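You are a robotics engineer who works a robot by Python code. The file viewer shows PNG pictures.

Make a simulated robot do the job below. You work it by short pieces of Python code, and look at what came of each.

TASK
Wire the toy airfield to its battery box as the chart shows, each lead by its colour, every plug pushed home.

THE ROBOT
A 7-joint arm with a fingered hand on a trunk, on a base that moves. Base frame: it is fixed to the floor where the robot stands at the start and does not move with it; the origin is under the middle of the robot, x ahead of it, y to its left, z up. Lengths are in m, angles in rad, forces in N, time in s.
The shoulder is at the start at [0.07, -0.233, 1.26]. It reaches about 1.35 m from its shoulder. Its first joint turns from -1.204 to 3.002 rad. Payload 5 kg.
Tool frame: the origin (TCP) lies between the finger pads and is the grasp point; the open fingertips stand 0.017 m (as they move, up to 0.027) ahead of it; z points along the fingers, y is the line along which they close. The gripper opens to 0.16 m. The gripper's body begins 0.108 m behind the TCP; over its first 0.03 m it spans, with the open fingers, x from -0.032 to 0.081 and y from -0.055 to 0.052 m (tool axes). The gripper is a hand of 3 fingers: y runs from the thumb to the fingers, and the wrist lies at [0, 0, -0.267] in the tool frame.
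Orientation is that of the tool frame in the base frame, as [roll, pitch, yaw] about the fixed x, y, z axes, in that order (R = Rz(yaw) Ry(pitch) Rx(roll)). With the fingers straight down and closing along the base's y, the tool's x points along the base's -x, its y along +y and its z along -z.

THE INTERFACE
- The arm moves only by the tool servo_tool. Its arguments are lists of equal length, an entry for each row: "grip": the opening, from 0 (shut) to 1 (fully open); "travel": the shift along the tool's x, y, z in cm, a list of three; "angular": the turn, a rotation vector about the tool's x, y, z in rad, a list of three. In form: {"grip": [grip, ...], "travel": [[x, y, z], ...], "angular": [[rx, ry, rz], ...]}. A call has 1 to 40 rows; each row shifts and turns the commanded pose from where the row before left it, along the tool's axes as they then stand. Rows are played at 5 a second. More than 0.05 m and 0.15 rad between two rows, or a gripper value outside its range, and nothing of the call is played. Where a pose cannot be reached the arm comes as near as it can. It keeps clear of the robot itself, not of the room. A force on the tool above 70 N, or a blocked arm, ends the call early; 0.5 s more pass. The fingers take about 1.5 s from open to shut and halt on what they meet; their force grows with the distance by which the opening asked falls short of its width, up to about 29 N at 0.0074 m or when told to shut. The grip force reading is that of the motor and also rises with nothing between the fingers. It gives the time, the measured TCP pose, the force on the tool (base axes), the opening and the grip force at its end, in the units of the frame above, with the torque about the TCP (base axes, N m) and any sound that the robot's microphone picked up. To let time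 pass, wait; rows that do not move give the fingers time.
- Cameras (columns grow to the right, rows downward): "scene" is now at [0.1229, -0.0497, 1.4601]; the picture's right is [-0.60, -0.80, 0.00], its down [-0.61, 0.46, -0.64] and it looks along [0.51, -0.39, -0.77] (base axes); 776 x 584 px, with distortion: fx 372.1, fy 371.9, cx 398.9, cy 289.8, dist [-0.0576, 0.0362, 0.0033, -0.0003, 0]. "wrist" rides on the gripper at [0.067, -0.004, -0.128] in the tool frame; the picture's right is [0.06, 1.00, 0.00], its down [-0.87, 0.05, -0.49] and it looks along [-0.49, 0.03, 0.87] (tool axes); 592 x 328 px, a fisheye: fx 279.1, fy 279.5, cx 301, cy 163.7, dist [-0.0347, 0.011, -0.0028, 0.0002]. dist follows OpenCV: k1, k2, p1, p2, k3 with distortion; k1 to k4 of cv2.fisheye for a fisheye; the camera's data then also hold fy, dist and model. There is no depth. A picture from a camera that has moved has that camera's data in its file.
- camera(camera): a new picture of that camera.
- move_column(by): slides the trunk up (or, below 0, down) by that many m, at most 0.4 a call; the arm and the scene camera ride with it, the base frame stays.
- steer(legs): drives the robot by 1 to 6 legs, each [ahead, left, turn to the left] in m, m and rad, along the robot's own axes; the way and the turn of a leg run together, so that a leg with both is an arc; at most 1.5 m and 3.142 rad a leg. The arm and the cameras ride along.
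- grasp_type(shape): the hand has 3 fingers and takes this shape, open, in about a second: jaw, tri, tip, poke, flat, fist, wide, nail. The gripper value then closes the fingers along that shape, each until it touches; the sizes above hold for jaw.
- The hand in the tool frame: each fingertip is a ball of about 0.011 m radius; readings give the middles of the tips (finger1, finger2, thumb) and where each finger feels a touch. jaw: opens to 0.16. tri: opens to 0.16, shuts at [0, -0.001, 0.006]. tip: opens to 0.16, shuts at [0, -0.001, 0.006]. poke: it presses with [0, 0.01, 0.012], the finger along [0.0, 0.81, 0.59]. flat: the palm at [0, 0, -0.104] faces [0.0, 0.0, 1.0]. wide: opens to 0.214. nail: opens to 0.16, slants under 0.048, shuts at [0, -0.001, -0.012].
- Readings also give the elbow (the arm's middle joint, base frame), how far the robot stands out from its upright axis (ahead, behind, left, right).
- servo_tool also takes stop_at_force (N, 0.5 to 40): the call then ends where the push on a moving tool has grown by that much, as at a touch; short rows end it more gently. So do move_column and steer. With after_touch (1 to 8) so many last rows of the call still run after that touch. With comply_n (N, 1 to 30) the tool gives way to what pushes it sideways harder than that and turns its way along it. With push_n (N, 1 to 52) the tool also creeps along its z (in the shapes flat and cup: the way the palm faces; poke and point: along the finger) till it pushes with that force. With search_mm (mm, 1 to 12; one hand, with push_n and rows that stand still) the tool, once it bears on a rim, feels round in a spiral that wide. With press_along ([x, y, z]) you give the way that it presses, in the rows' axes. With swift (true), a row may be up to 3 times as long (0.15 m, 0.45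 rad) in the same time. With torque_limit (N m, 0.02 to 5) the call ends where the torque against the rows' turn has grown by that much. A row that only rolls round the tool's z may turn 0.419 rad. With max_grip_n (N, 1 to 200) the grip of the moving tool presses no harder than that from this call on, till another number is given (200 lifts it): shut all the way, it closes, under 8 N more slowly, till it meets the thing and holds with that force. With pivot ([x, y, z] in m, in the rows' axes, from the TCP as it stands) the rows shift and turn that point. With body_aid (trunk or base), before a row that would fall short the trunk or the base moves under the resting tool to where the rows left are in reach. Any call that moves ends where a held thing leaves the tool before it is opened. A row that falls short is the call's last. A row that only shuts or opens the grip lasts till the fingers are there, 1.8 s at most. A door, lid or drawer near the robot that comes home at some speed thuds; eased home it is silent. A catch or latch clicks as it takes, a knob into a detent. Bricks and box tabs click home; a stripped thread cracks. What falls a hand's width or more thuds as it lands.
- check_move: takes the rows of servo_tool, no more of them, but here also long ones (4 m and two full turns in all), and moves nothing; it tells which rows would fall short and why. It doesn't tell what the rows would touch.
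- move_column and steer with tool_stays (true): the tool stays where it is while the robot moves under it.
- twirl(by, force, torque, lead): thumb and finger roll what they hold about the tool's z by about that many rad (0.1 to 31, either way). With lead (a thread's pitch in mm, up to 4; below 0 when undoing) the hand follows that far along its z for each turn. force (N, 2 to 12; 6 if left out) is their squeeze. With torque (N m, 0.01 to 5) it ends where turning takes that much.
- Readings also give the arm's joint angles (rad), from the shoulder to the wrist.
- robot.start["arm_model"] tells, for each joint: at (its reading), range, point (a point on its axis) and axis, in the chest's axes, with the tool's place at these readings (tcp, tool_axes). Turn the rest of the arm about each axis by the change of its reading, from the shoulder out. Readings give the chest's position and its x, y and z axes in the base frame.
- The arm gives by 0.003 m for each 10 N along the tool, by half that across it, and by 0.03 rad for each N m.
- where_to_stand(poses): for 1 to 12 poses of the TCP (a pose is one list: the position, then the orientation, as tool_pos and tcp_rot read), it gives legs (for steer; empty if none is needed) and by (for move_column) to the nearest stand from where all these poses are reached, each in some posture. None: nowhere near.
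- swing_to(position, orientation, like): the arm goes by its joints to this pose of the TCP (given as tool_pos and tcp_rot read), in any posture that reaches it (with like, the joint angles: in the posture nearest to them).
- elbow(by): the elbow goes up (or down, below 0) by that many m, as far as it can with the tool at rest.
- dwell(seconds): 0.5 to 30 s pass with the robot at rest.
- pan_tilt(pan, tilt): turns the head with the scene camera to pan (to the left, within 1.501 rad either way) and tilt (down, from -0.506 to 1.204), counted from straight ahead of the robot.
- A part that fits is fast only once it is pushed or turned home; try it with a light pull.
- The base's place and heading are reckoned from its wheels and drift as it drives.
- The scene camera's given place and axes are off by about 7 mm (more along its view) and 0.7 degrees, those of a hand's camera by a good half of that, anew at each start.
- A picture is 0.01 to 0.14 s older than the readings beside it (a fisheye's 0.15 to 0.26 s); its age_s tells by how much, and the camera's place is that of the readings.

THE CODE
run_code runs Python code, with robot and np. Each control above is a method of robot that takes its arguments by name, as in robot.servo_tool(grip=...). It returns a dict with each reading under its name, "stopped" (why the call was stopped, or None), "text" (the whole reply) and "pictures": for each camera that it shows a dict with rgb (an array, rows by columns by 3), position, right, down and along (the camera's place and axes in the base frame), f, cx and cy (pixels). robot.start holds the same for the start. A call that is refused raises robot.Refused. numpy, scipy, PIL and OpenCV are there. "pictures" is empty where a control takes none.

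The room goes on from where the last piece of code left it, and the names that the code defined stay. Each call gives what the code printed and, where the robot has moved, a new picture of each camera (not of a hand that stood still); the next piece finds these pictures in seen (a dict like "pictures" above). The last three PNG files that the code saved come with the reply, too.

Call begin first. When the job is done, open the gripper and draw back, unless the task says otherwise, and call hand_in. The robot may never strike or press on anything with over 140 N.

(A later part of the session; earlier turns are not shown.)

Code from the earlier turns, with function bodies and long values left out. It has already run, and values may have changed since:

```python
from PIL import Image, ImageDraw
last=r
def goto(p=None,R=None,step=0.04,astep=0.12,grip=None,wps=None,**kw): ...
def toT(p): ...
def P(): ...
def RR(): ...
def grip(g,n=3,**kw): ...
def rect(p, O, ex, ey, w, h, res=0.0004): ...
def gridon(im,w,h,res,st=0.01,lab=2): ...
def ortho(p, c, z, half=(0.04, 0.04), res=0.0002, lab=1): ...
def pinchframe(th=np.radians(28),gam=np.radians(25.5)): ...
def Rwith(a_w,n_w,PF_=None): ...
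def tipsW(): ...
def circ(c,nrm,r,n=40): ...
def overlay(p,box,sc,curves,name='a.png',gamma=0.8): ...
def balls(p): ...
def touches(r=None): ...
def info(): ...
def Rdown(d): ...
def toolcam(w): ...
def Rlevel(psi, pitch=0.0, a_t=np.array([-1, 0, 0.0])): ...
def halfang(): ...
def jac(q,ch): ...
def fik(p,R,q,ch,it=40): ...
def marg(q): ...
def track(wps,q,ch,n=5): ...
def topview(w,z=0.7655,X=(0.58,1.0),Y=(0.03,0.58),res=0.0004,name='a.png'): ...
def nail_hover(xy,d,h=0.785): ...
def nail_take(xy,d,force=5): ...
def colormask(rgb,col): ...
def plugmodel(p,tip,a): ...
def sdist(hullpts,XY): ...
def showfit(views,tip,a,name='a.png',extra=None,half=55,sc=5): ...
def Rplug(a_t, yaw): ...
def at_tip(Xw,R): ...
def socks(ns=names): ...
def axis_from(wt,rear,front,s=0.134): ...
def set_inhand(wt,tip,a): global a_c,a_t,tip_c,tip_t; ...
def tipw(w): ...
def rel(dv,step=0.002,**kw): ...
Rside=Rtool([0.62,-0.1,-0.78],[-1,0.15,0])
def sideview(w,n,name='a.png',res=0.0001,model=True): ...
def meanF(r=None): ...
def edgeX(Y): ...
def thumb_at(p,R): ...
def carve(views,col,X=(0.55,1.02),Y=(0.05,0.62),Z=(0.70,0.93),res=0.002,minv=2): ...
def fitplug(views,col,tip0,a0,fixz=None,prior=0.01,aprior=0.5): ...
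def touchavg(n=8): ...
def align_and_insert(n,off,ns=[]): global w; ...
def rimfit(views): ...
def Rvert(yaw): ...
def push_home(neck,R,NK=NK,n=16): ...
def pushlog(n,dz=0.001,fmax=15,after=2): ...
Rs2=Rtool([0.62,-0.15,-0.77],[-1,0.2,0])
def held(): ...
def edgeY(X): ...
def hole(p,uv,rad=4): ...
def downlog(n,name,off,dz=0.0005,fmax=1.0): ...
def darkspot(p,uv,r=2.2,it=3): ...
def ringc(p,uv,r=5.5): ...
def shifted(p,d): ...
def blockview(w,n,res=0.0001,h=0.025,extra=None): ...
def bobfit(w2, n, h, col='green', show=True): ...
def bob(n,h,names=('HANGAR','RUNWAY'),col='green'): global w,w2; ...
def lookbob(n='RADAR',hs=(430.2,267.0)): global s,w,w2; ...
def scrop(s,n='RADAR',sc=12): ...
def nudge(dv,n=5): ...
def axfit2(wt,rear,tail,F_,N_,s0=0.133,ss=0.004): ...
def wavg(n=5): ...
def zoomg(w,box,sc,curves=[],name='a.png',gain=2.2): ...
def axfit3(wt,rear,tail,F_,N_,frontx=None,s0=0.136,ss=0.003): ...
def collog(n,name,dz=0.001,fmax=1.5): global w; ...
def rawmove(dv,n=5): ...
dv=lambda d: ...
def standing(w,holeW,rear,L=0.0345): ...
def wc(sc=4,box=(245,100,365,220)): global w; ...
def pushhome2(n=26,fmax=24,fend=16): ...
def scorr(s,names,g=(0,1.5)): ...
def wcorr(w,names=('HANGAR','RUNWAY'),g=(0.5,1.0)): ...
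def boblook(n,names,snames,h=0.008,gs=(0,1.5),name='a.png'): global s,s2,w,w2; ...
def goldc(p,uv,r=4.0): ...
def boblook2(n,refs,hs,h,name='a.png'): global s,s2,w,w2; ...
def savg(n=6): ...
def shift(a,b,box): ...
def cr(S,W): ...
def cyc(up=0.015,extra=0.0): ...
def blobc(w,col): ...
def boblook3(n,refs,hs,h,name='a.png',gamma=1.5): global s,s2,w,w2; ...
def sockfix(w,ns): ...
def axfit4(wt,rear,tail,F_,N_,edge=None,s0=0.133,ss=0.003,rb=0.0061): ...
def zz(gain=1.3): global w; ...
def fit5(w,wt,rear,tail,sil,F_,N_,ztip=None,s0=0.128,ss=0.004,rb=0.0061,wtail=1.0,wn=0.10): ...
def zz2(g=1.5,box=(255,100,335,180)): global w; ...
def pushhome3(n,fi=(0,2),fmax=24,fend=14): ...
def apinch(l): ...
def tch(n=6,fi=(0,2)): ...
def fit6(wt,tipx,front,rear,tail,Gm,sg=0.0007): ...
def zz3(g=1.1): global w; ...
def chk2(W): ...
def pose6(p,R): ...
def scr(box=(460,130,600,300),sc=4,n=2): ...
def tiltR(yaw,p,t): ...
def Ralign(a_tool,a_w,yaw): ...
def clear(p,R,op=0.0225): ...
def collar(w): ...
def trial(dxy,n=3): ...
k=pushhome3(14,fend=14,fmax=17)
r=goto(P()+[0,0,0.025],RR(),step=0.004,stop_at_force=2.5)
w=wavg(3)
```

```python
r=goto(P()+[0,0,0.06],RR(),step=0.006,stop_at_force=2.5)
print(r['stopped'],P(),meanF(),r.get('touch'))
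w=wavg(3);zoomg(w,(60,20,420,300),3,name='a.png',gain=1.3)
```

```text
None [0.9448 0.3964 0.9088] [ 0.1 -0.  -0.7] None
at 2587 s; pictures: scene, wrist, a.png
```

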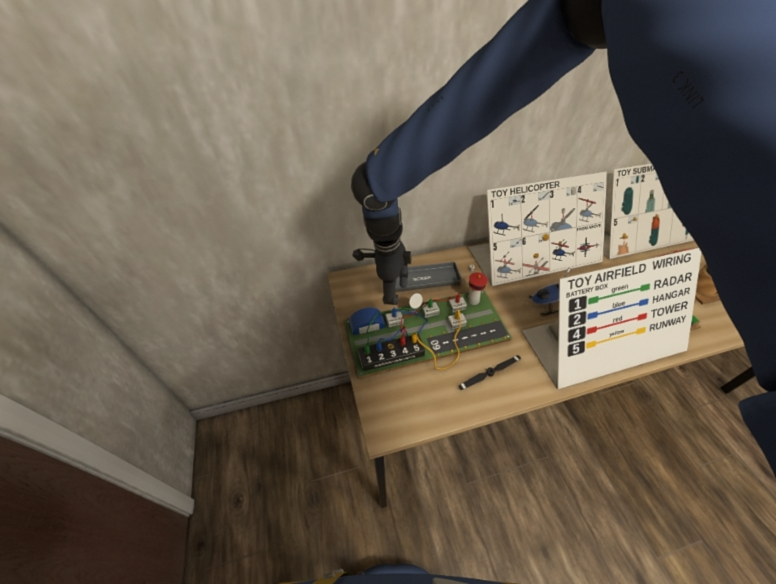

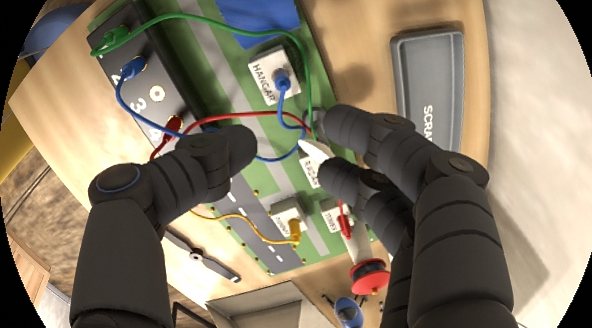

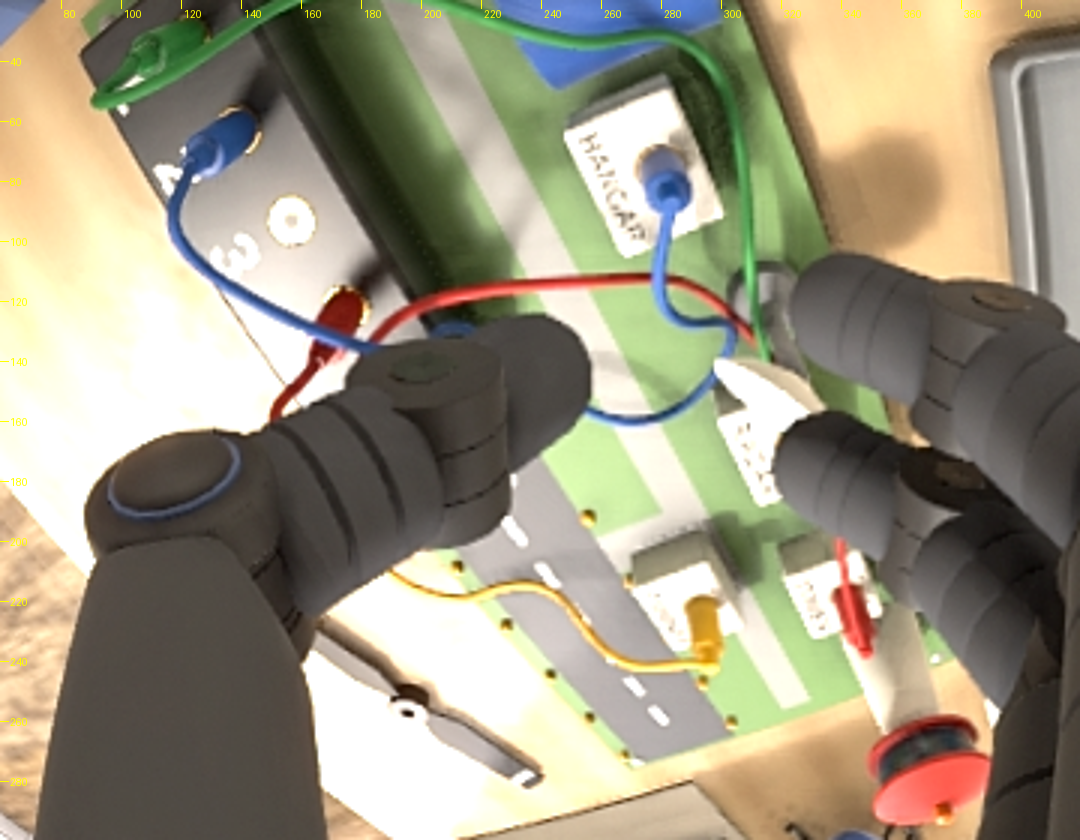

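```python
print(Rside.round(3)); print(RR().round(3)); print(Rs2.round(3))
print(chk2([(np.array([0.945,0.396,0.94]),RR()),(np.array([0.76,0.47,0.94]),Rside),(np.array([0.76,0.47,0.90]),Rside),(np.array([0.775,0.465,0.815]),Rside)]))
```

```text
[[-0.771  0.148  0.619]
 [ 0.11   0.989 -0.1  ]
 [-0.627 -0.009 -0.779]]
[[ 0.404  0.91   0.093]
 [ 0.911 -0.391 -0.131]
 [-0.083  0.138 -0.987]]
[[-0.76   0.196  0.62 ]
 [ 0.13   0.98  -0.15 ]
 [-0.637 -0.033 -0.77 ]]
would fall short: row 2, 3, 4 (row 2: joint 3, 7 at its end (1 is at the shoulder); short by 0.182 m and 1.71 rad; another posture of the arm reaches the last pose; with body_aid the robot looks for a place from which the rows are in reach)
at 2587 s; pictures: scene, wrist
```

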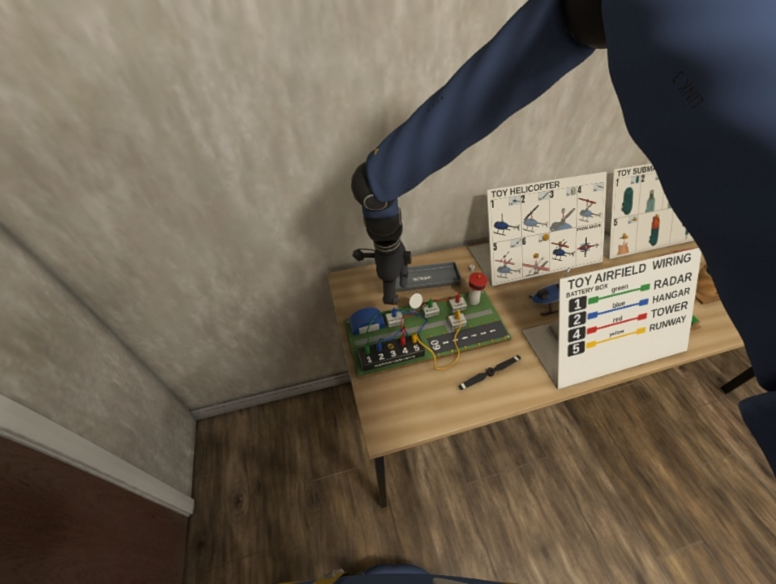

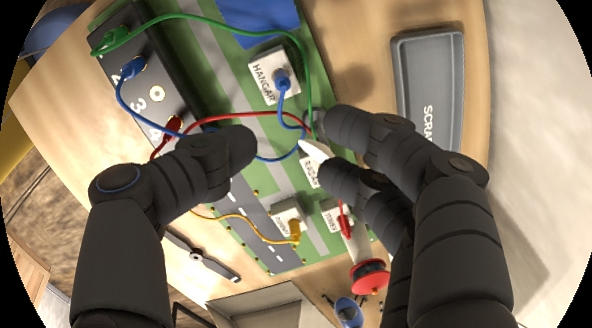

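```python
W=[(np.array([0.93,0.40,0.96]),RR()),(np.array([0.86,0.42,0.97]),Rvert(0.0)),(np.array([0.84,0.43,0.97]),Rvert(-1.5)),(np.array([0.82,0.44,0.97]),Rvert(-3.0)),(np.array([0.76,0.47,0.94]),Rside),(np.array([0.76,0.47,0.90]),Rside),(np.array([0.775,0.465,0.815]),Rside)]
c=chk2(W);print(c)
if 'fall short' not in c:
    r=goto(wps=W[:6],step=0.03,astep=0.12);print(r['stopped'],P(),last['joint angles'])
```

```text
every row is in reach
None [0.7631 0.4697 0.8998] [1.611, 0.003, -2.327, 2.162, -1.286, -0.967, 2.168]
at 2598 s; pictures: scene, wrist
```

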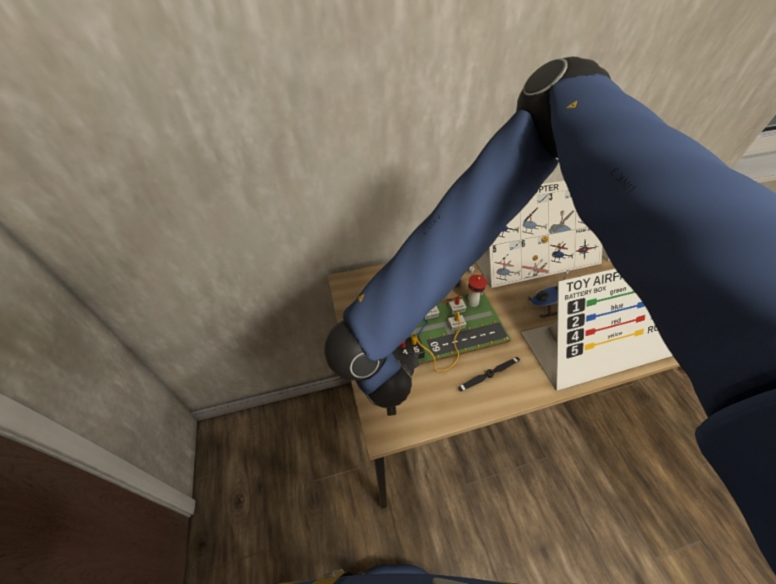

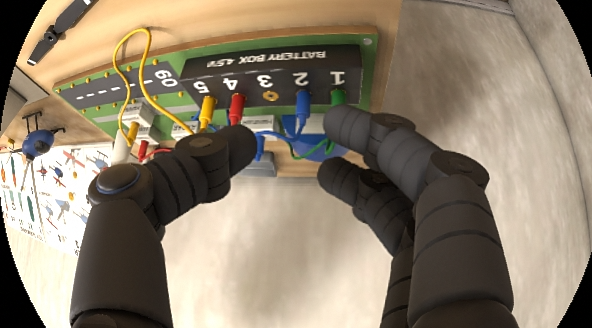

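```python
r=goto(np.array([0.77,0.465,0.83]),Rside,step=0.008,stop_at_force=2.5);print(r['stopped'],P())
w=wavg(6)
ims=[sideview(w,n,name=None) for n in ['1','2','4','5']]
Image.fromarray(np.hstack(ims)).save('a.png')
q=np.rot90(w['rgb'],2);Image.fromarray(q[120:300,200:520].copy()).resize((1600,900),Image.BICUBIC).save('b.png')
```

```text
None [0.7683 0.4647 0.8311]
at 2602 s; pictures: scene, wrist, a.png, b.png
```

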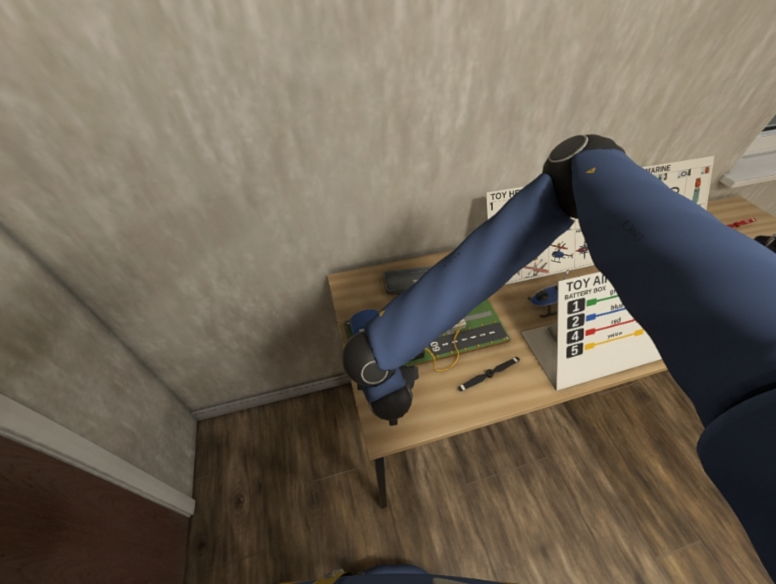

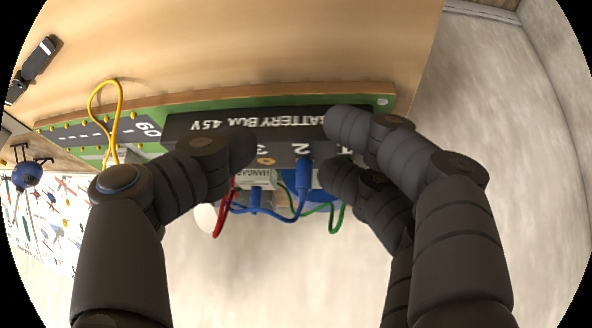

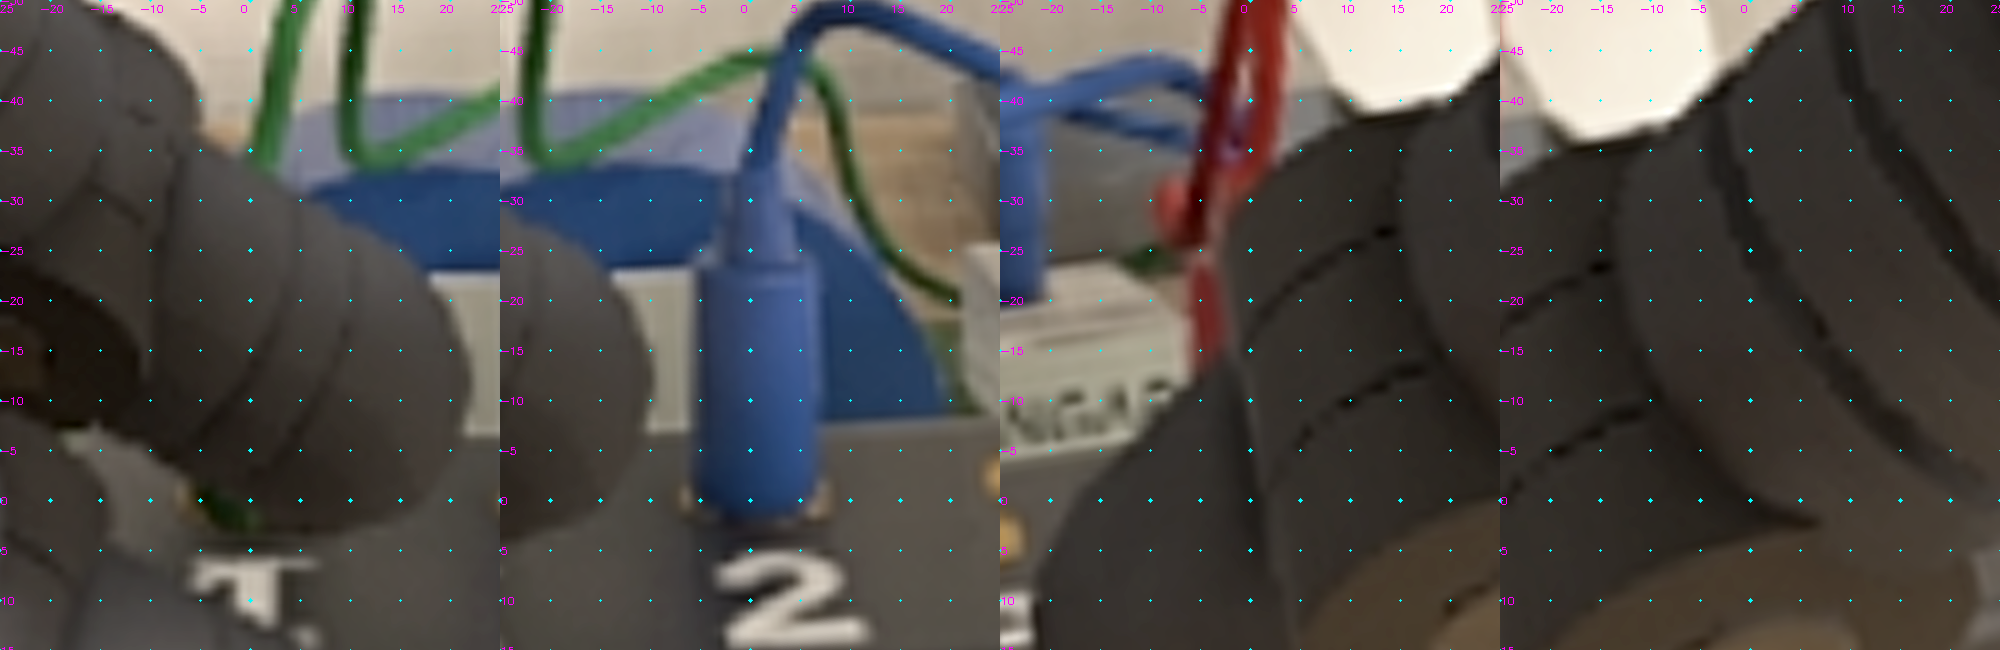

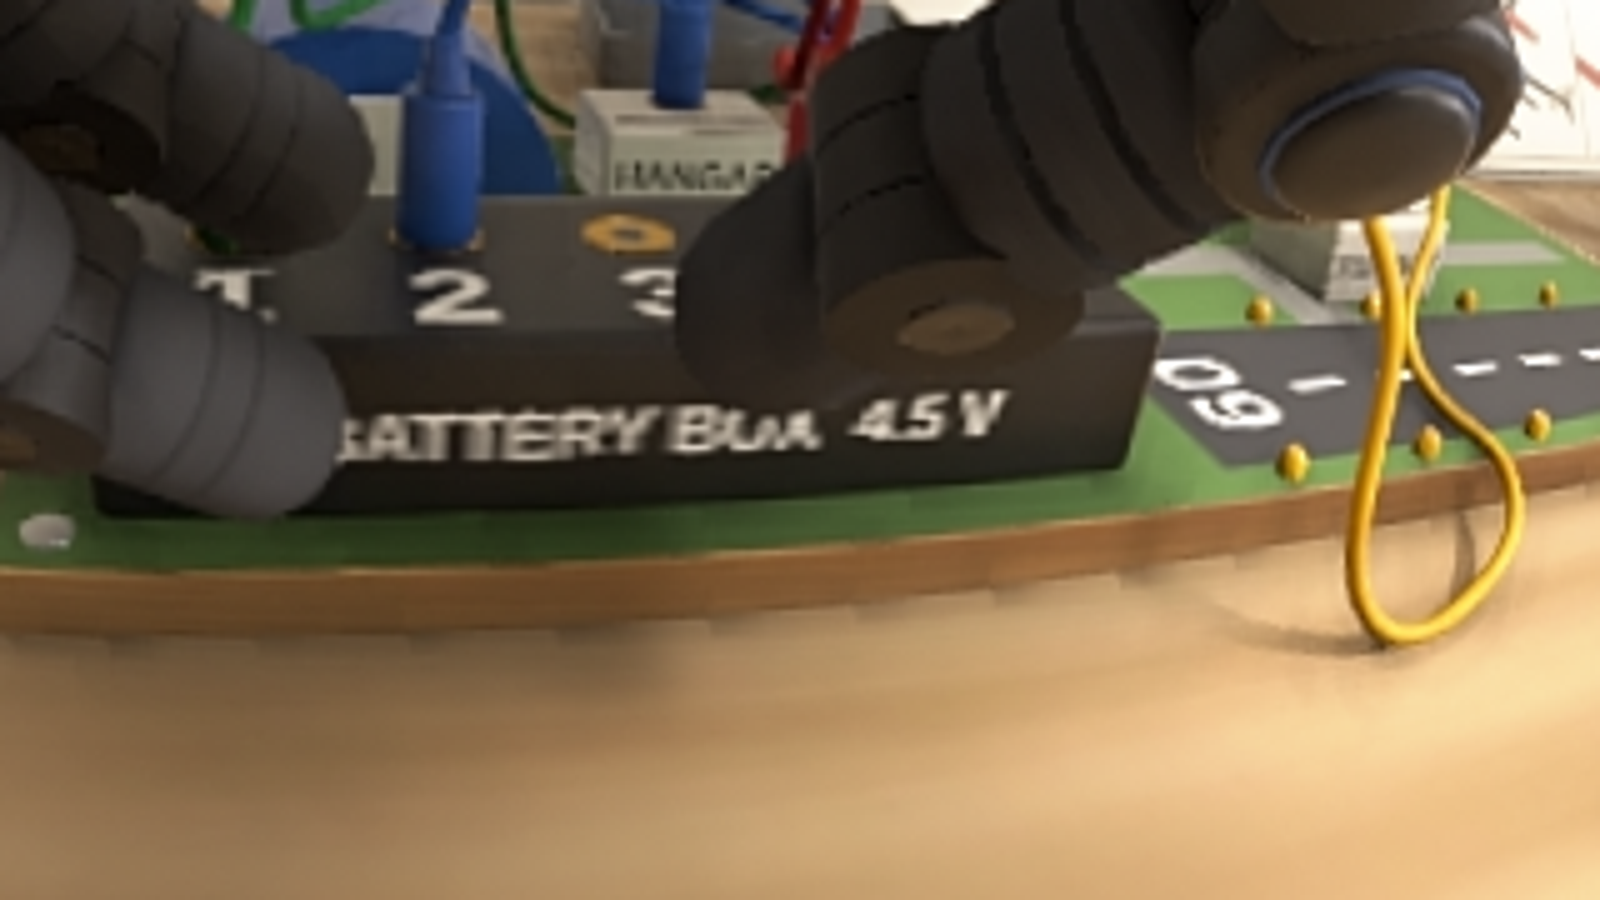

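```python
r=goto(np.array([0.765,0.465,0.88]),Rside,step=0.01,stop_at_force=2.5);print(r['stopped'],P())
r=grip(0.6,n=6);print(meanF(),r.get('touch'))
w=wavg(6)
ims=[sideview(w,n,name=None) for n in ['1','2','4','5']]
Image.fromarray(np.hstack(ims)).save('a.png')
q=np.rot90(w['rgb'],2);Image.fromarray(q[120:300,200:520].copy()).resize((1600,900),Image.BICUBIC).save('b.png')
```

```text
None [0.7652 0.4632 0.8802]
[ 0.2 -0.1  0.2] None
at 2607 s; pictures: scene, wrist, a.png, b.png
```

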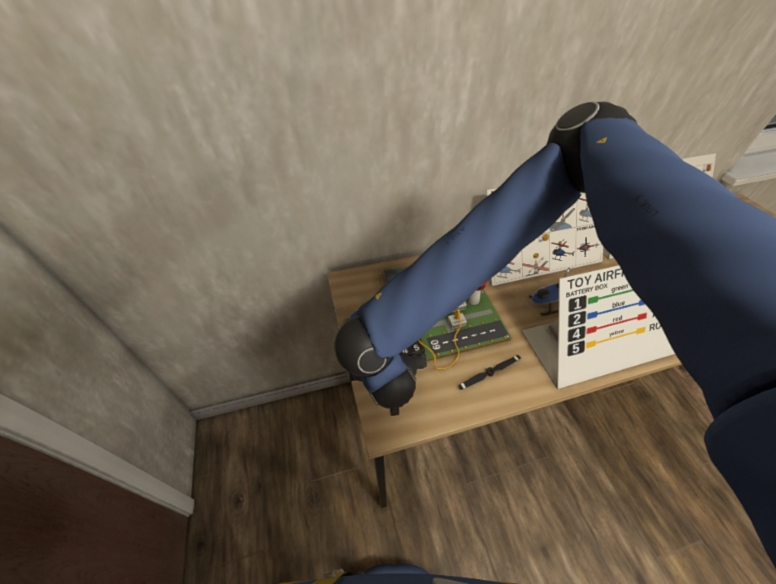

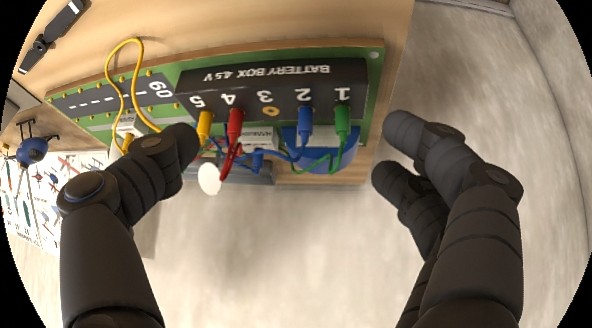

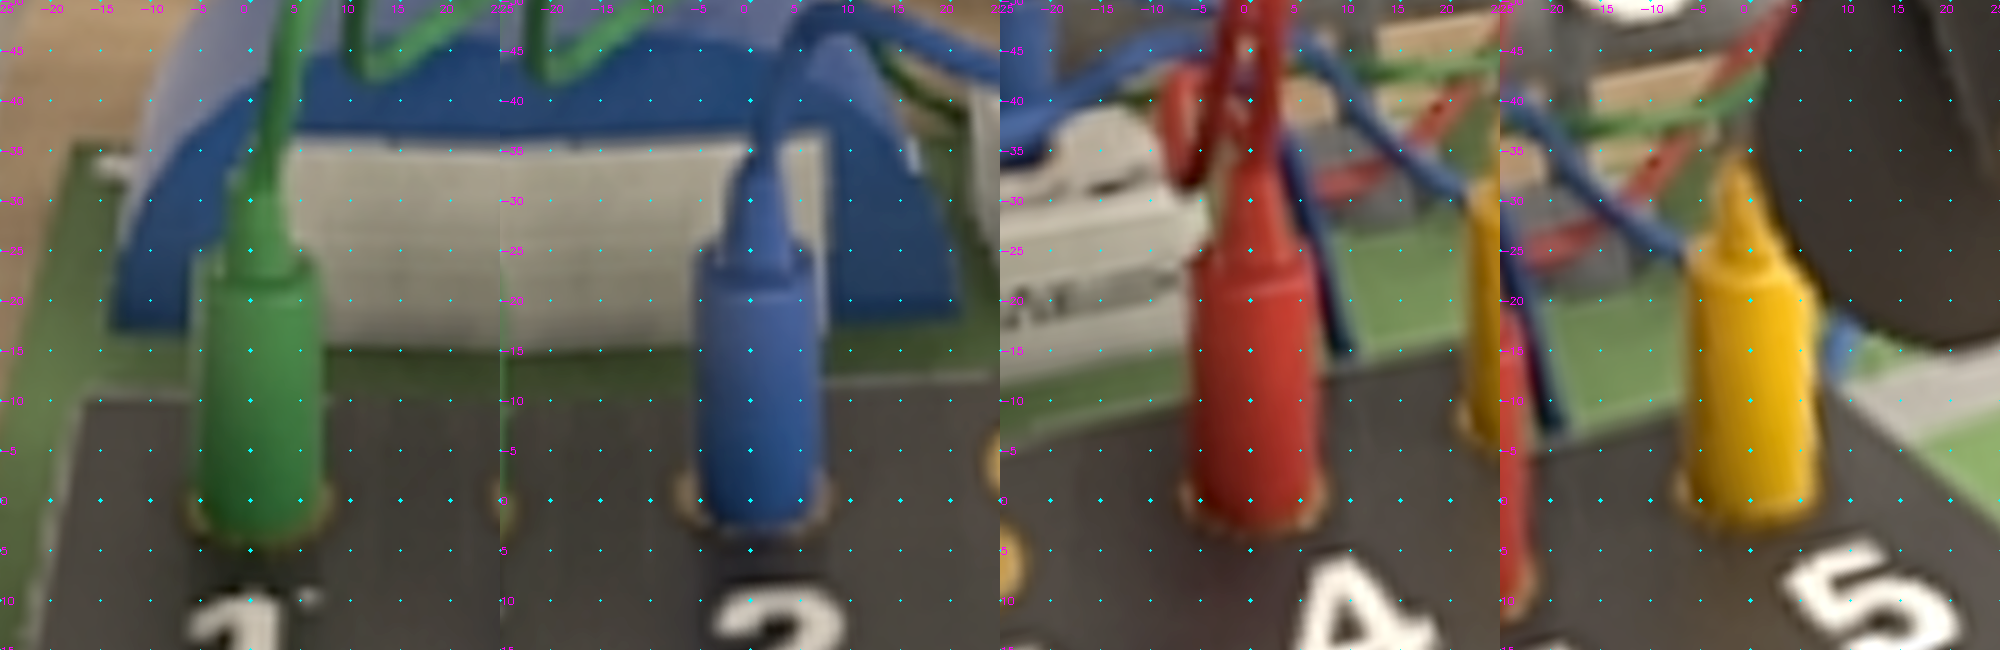

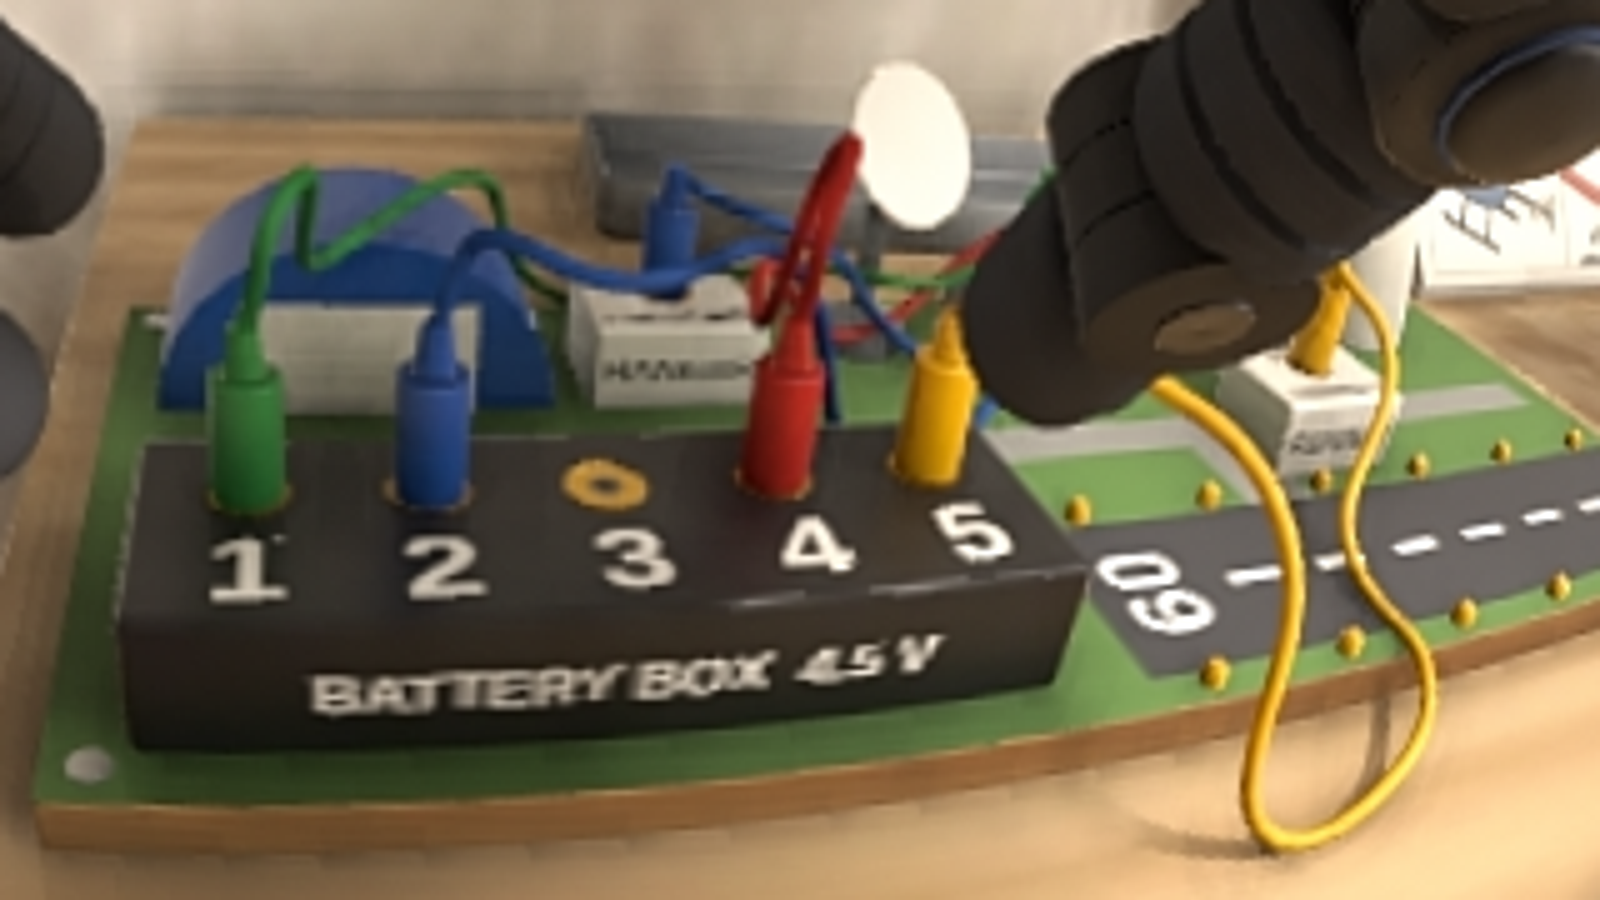

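```python
W=[(np.array([0.765,0.465,0.92]),Rside),(np.array([0.83,0.28,0.92]),Rside),(np.array([0.83,0.28,0.90]),Rside)]
c=chk2(W);print(c)
if 'fall short' not in c:
    r=goto(wps=W[:2],step=0.025);r=goto(*W[2],step=0.008,stop_at_force=2.5);print(r['stopped'],P())
    w=wavg(6)
    ims=[sideview(w,n,name=None) for n in ['HANGAR','RADAR','TOWER','RUNWAY']]
    Image.fromarray(np.hstack(ims)).save('a.png')
    q=np.rot90(w['rgb'],2);Image.fromarray(q[120:300,130:450].copy()).resize((1600,900),Image.BICUBIC).save('b.png')
```

```text
every row is in reach
None [0.828  0.28   0.8983]
at 2611 s; pictures: scene, wrist, a.png, b.png
```

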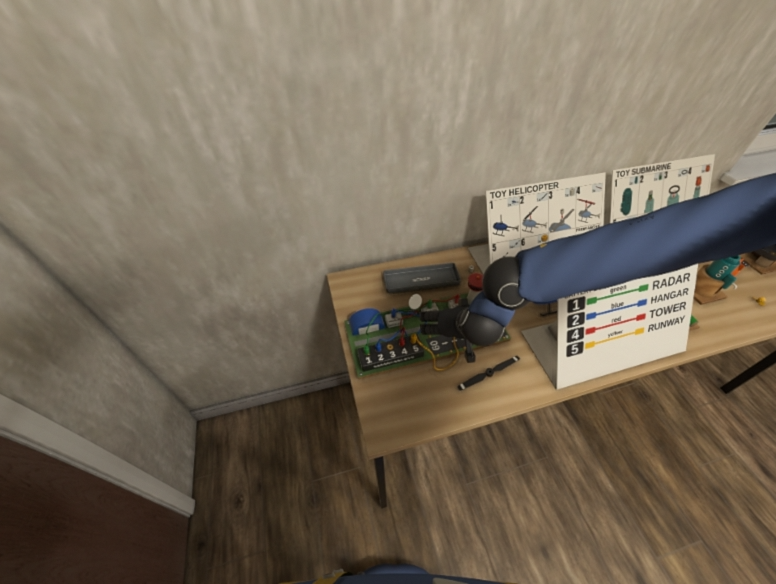

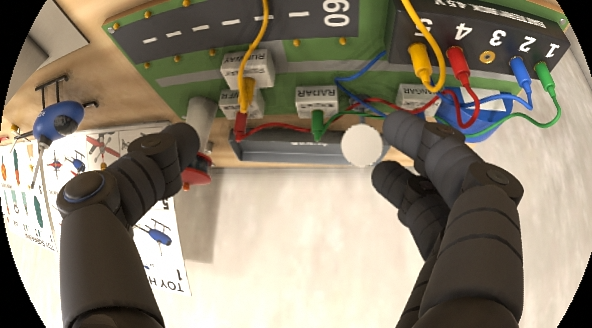

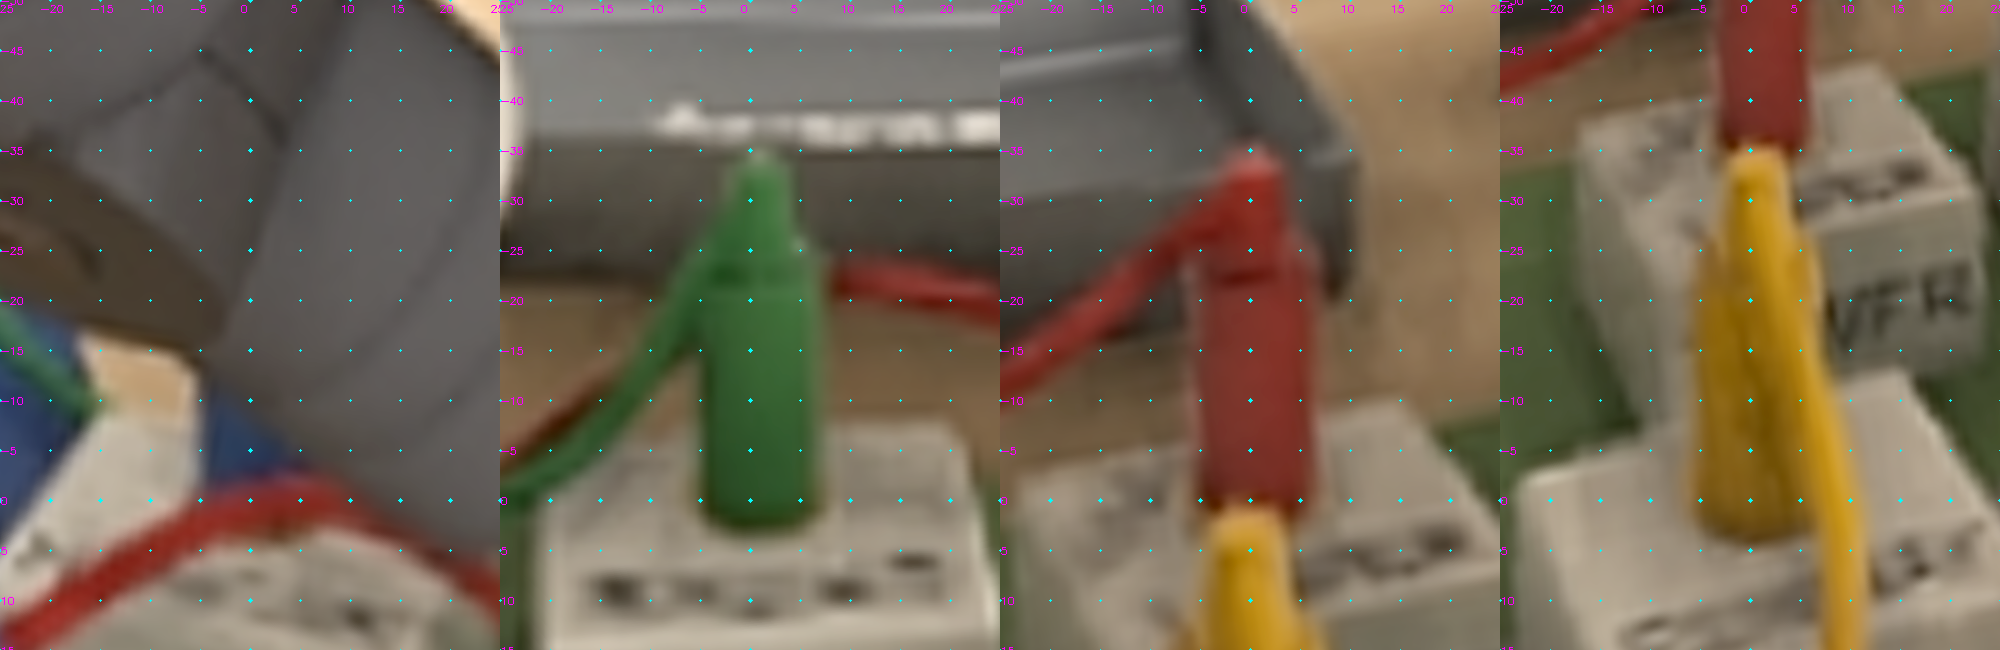

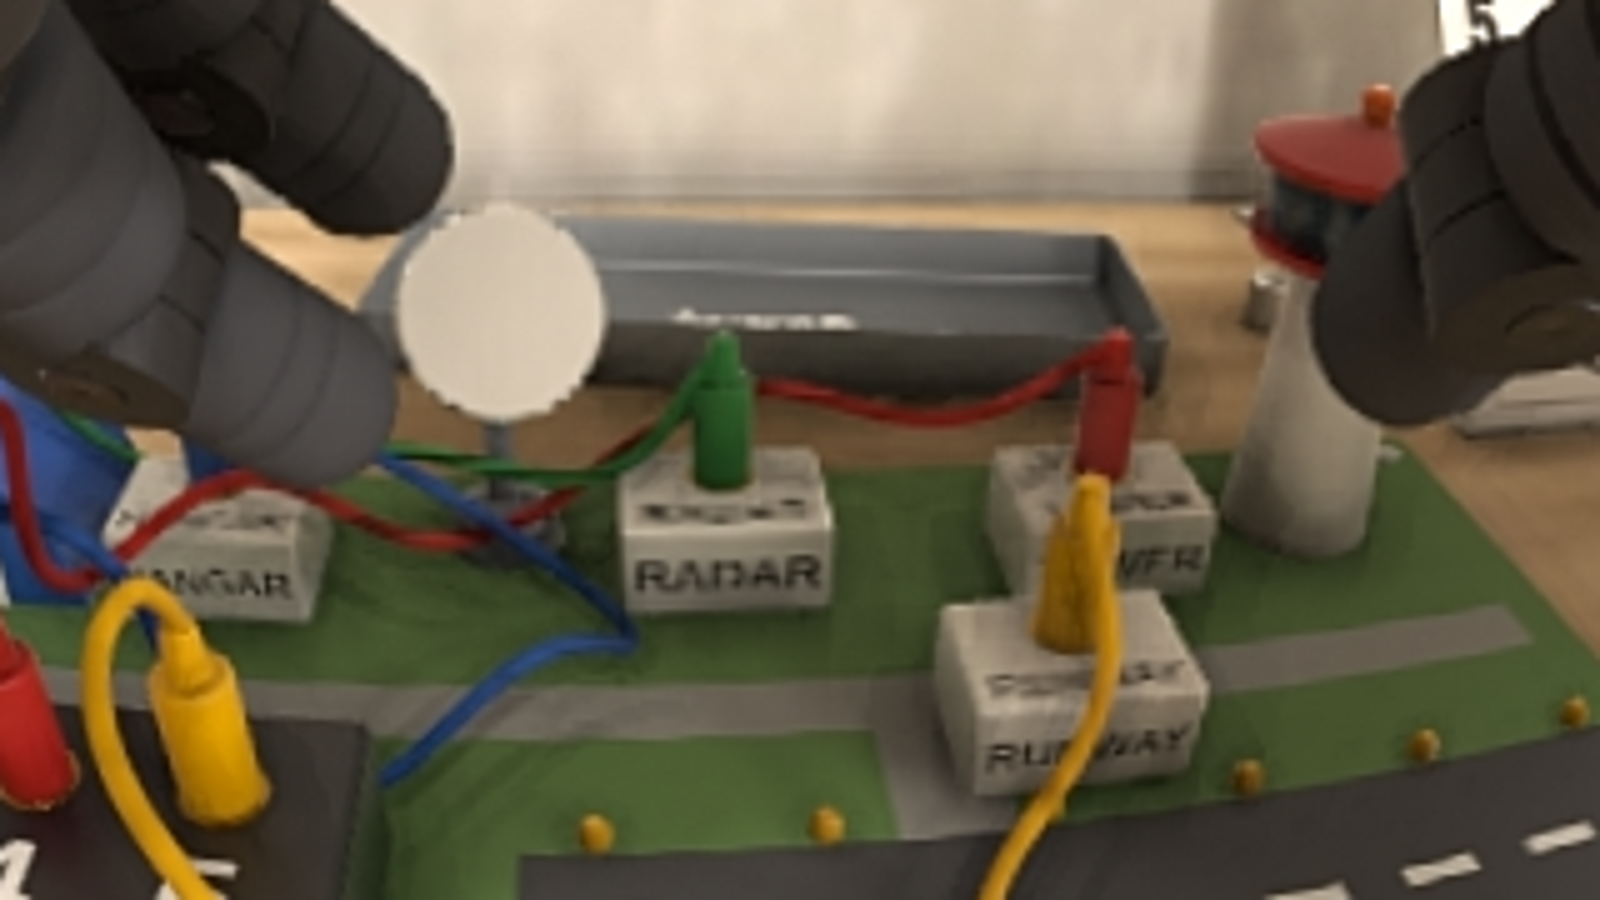

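```python
print('elbow',toT(np.array(last['elbow'])),last['joint angles'])
W=[(np.array([0.83,0.28,0.93]),Rside),(np.array([0.85,0.40,0.93]),Rside)]
c=chk2(W);print(c)
if 'fall short' not in c:
    r=goto(wps=W,step=0.015,stop_at_force=3);print(r['stopped'],P(),'elbow',toT(np.array(last['elbow'])))
    w=wavg(6)
    ims=[sideview(w,n,name=None) for n in ['HANGAR','RADAR','TOWER','RUNWAY']]
    Image.fromarray(np.hstack(ims)).save('a.png')
    q=np.rot90(w['rgb'],2);Image.fromarray(q[140:320,130:450].copy()).resize((1600,900),Image.BICUBIC).save('b.png')
```

```text
elbow [ 0.5534 -0.0764  1.4062] [1.515, 0.654, -2.159, 2.119, -0.717, -0.986, 1.063]
every row is in reach
None [0.8505 0.3998 0.9295] elbow [0.6584 0.0467 1.4102]
at 2619 s; pictures: scene, wrist, a.png, b.png
```

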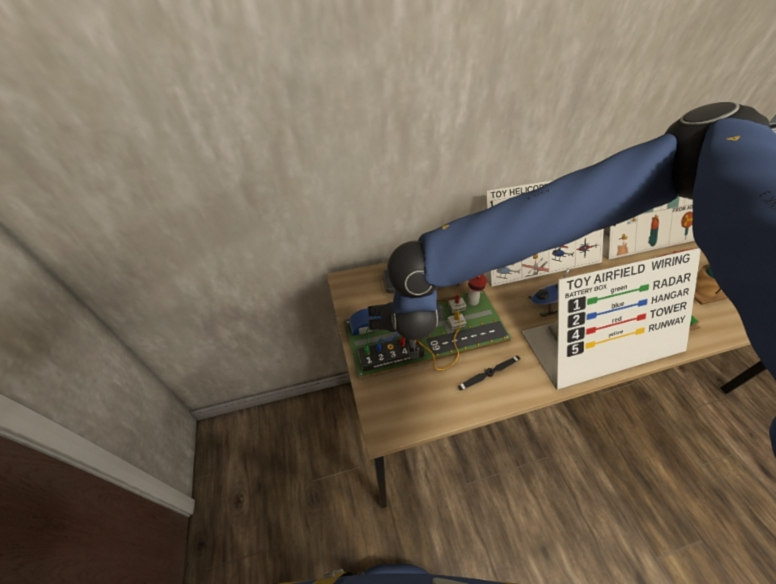

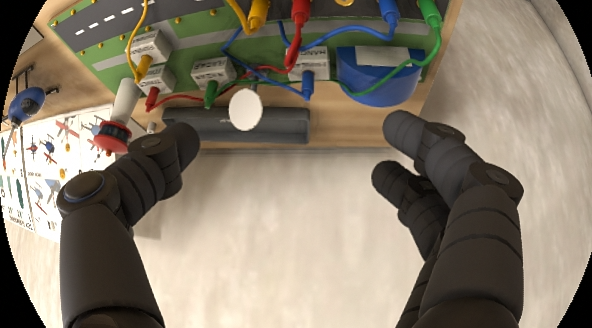

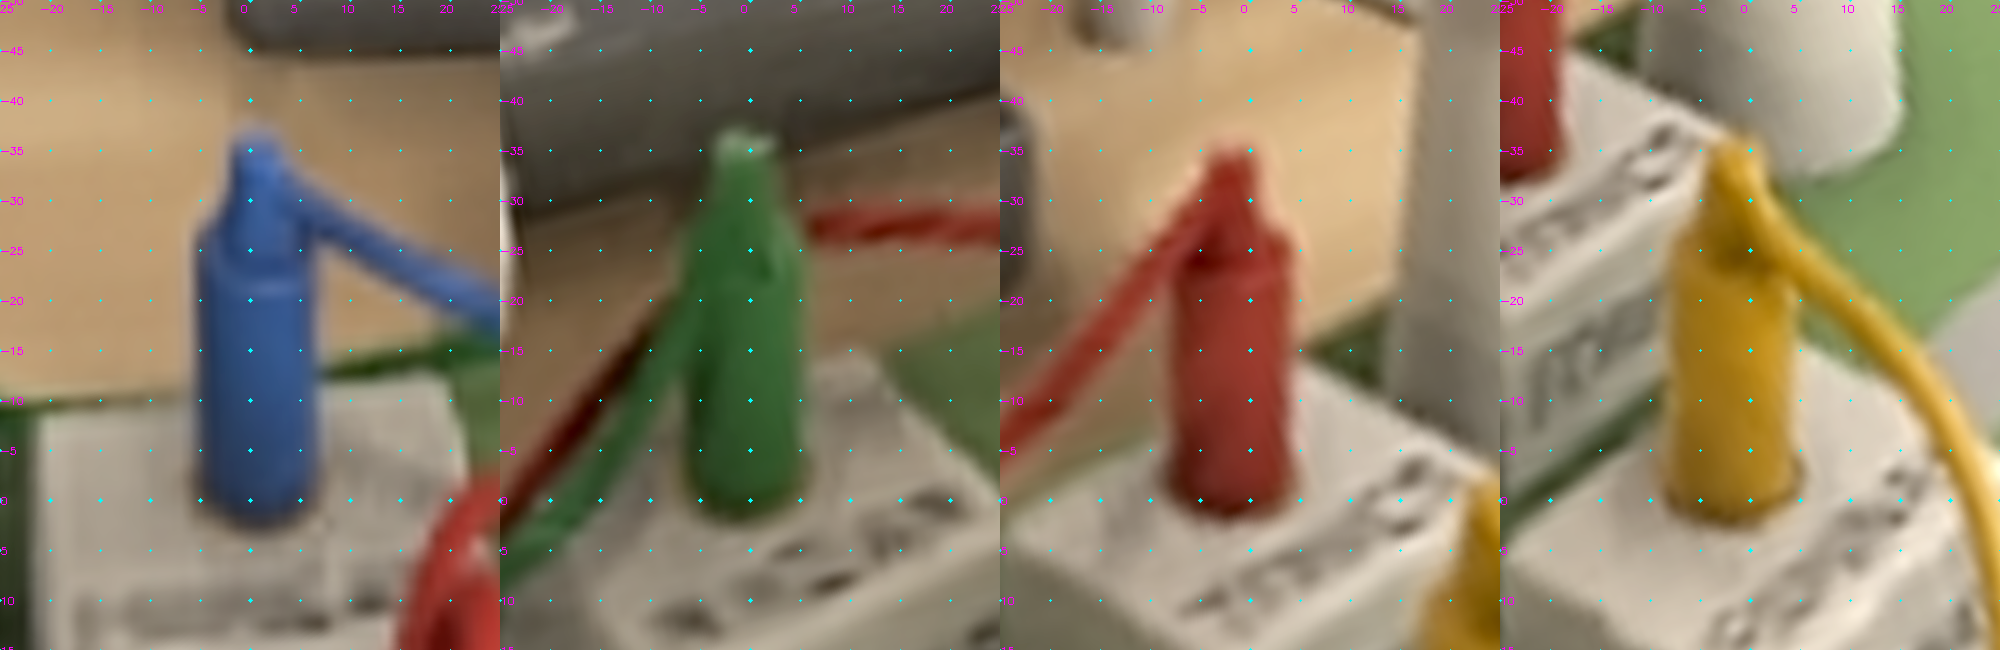

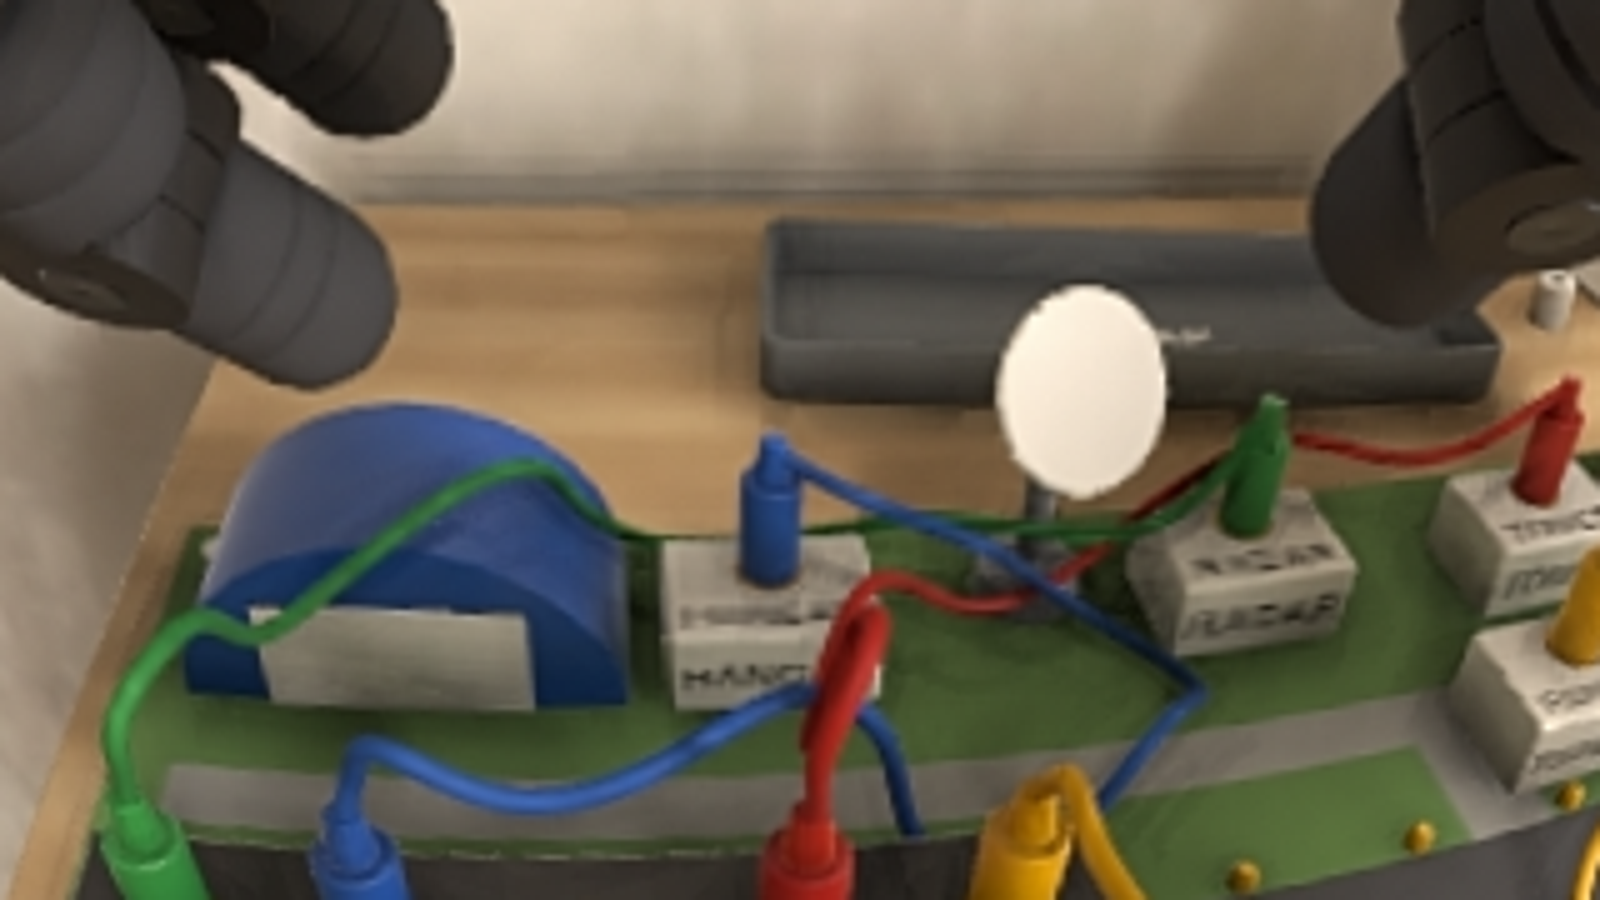

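```python
Rf=Rvert(3.0)
W=[(np.array([0.82,0.40,0.98]),Rside),(np.array([0.74,0.36,1.02]),Rf),(np.array([0.62,0.33,1.04]),Rf)]
c=chk2(W);print(c)
if 'fall short' not in c:
    r=goto(wps=W,step=0.025,grip=1.0);r=grip(1.0,n=5);print(r['stopped'],P(),'elbow',toT(np.array(last['elbow'])),r['opening'])
    w=wavg(4);topview(w,X=(0.60,1.1),Y=(0.05,0.58),res=0.0005,name='a.png')
    s=savg(6);Image.fromarray(s['rgb'][230:420,320:720].copy()).resize((1600,760),Image.BICUBIC).save('b.png')
    Image.fromarray(robot.start['pictures']['scene']['rgb']).save('c.png')
```

```text
every row is in reach
None [0.6203 0.3294 1.0401] elbow [ 0.5596 -0.0642  1.5338] 0.1589
at 2624 s; pictures: scene, wrist, a.png, b.png, c.png
```

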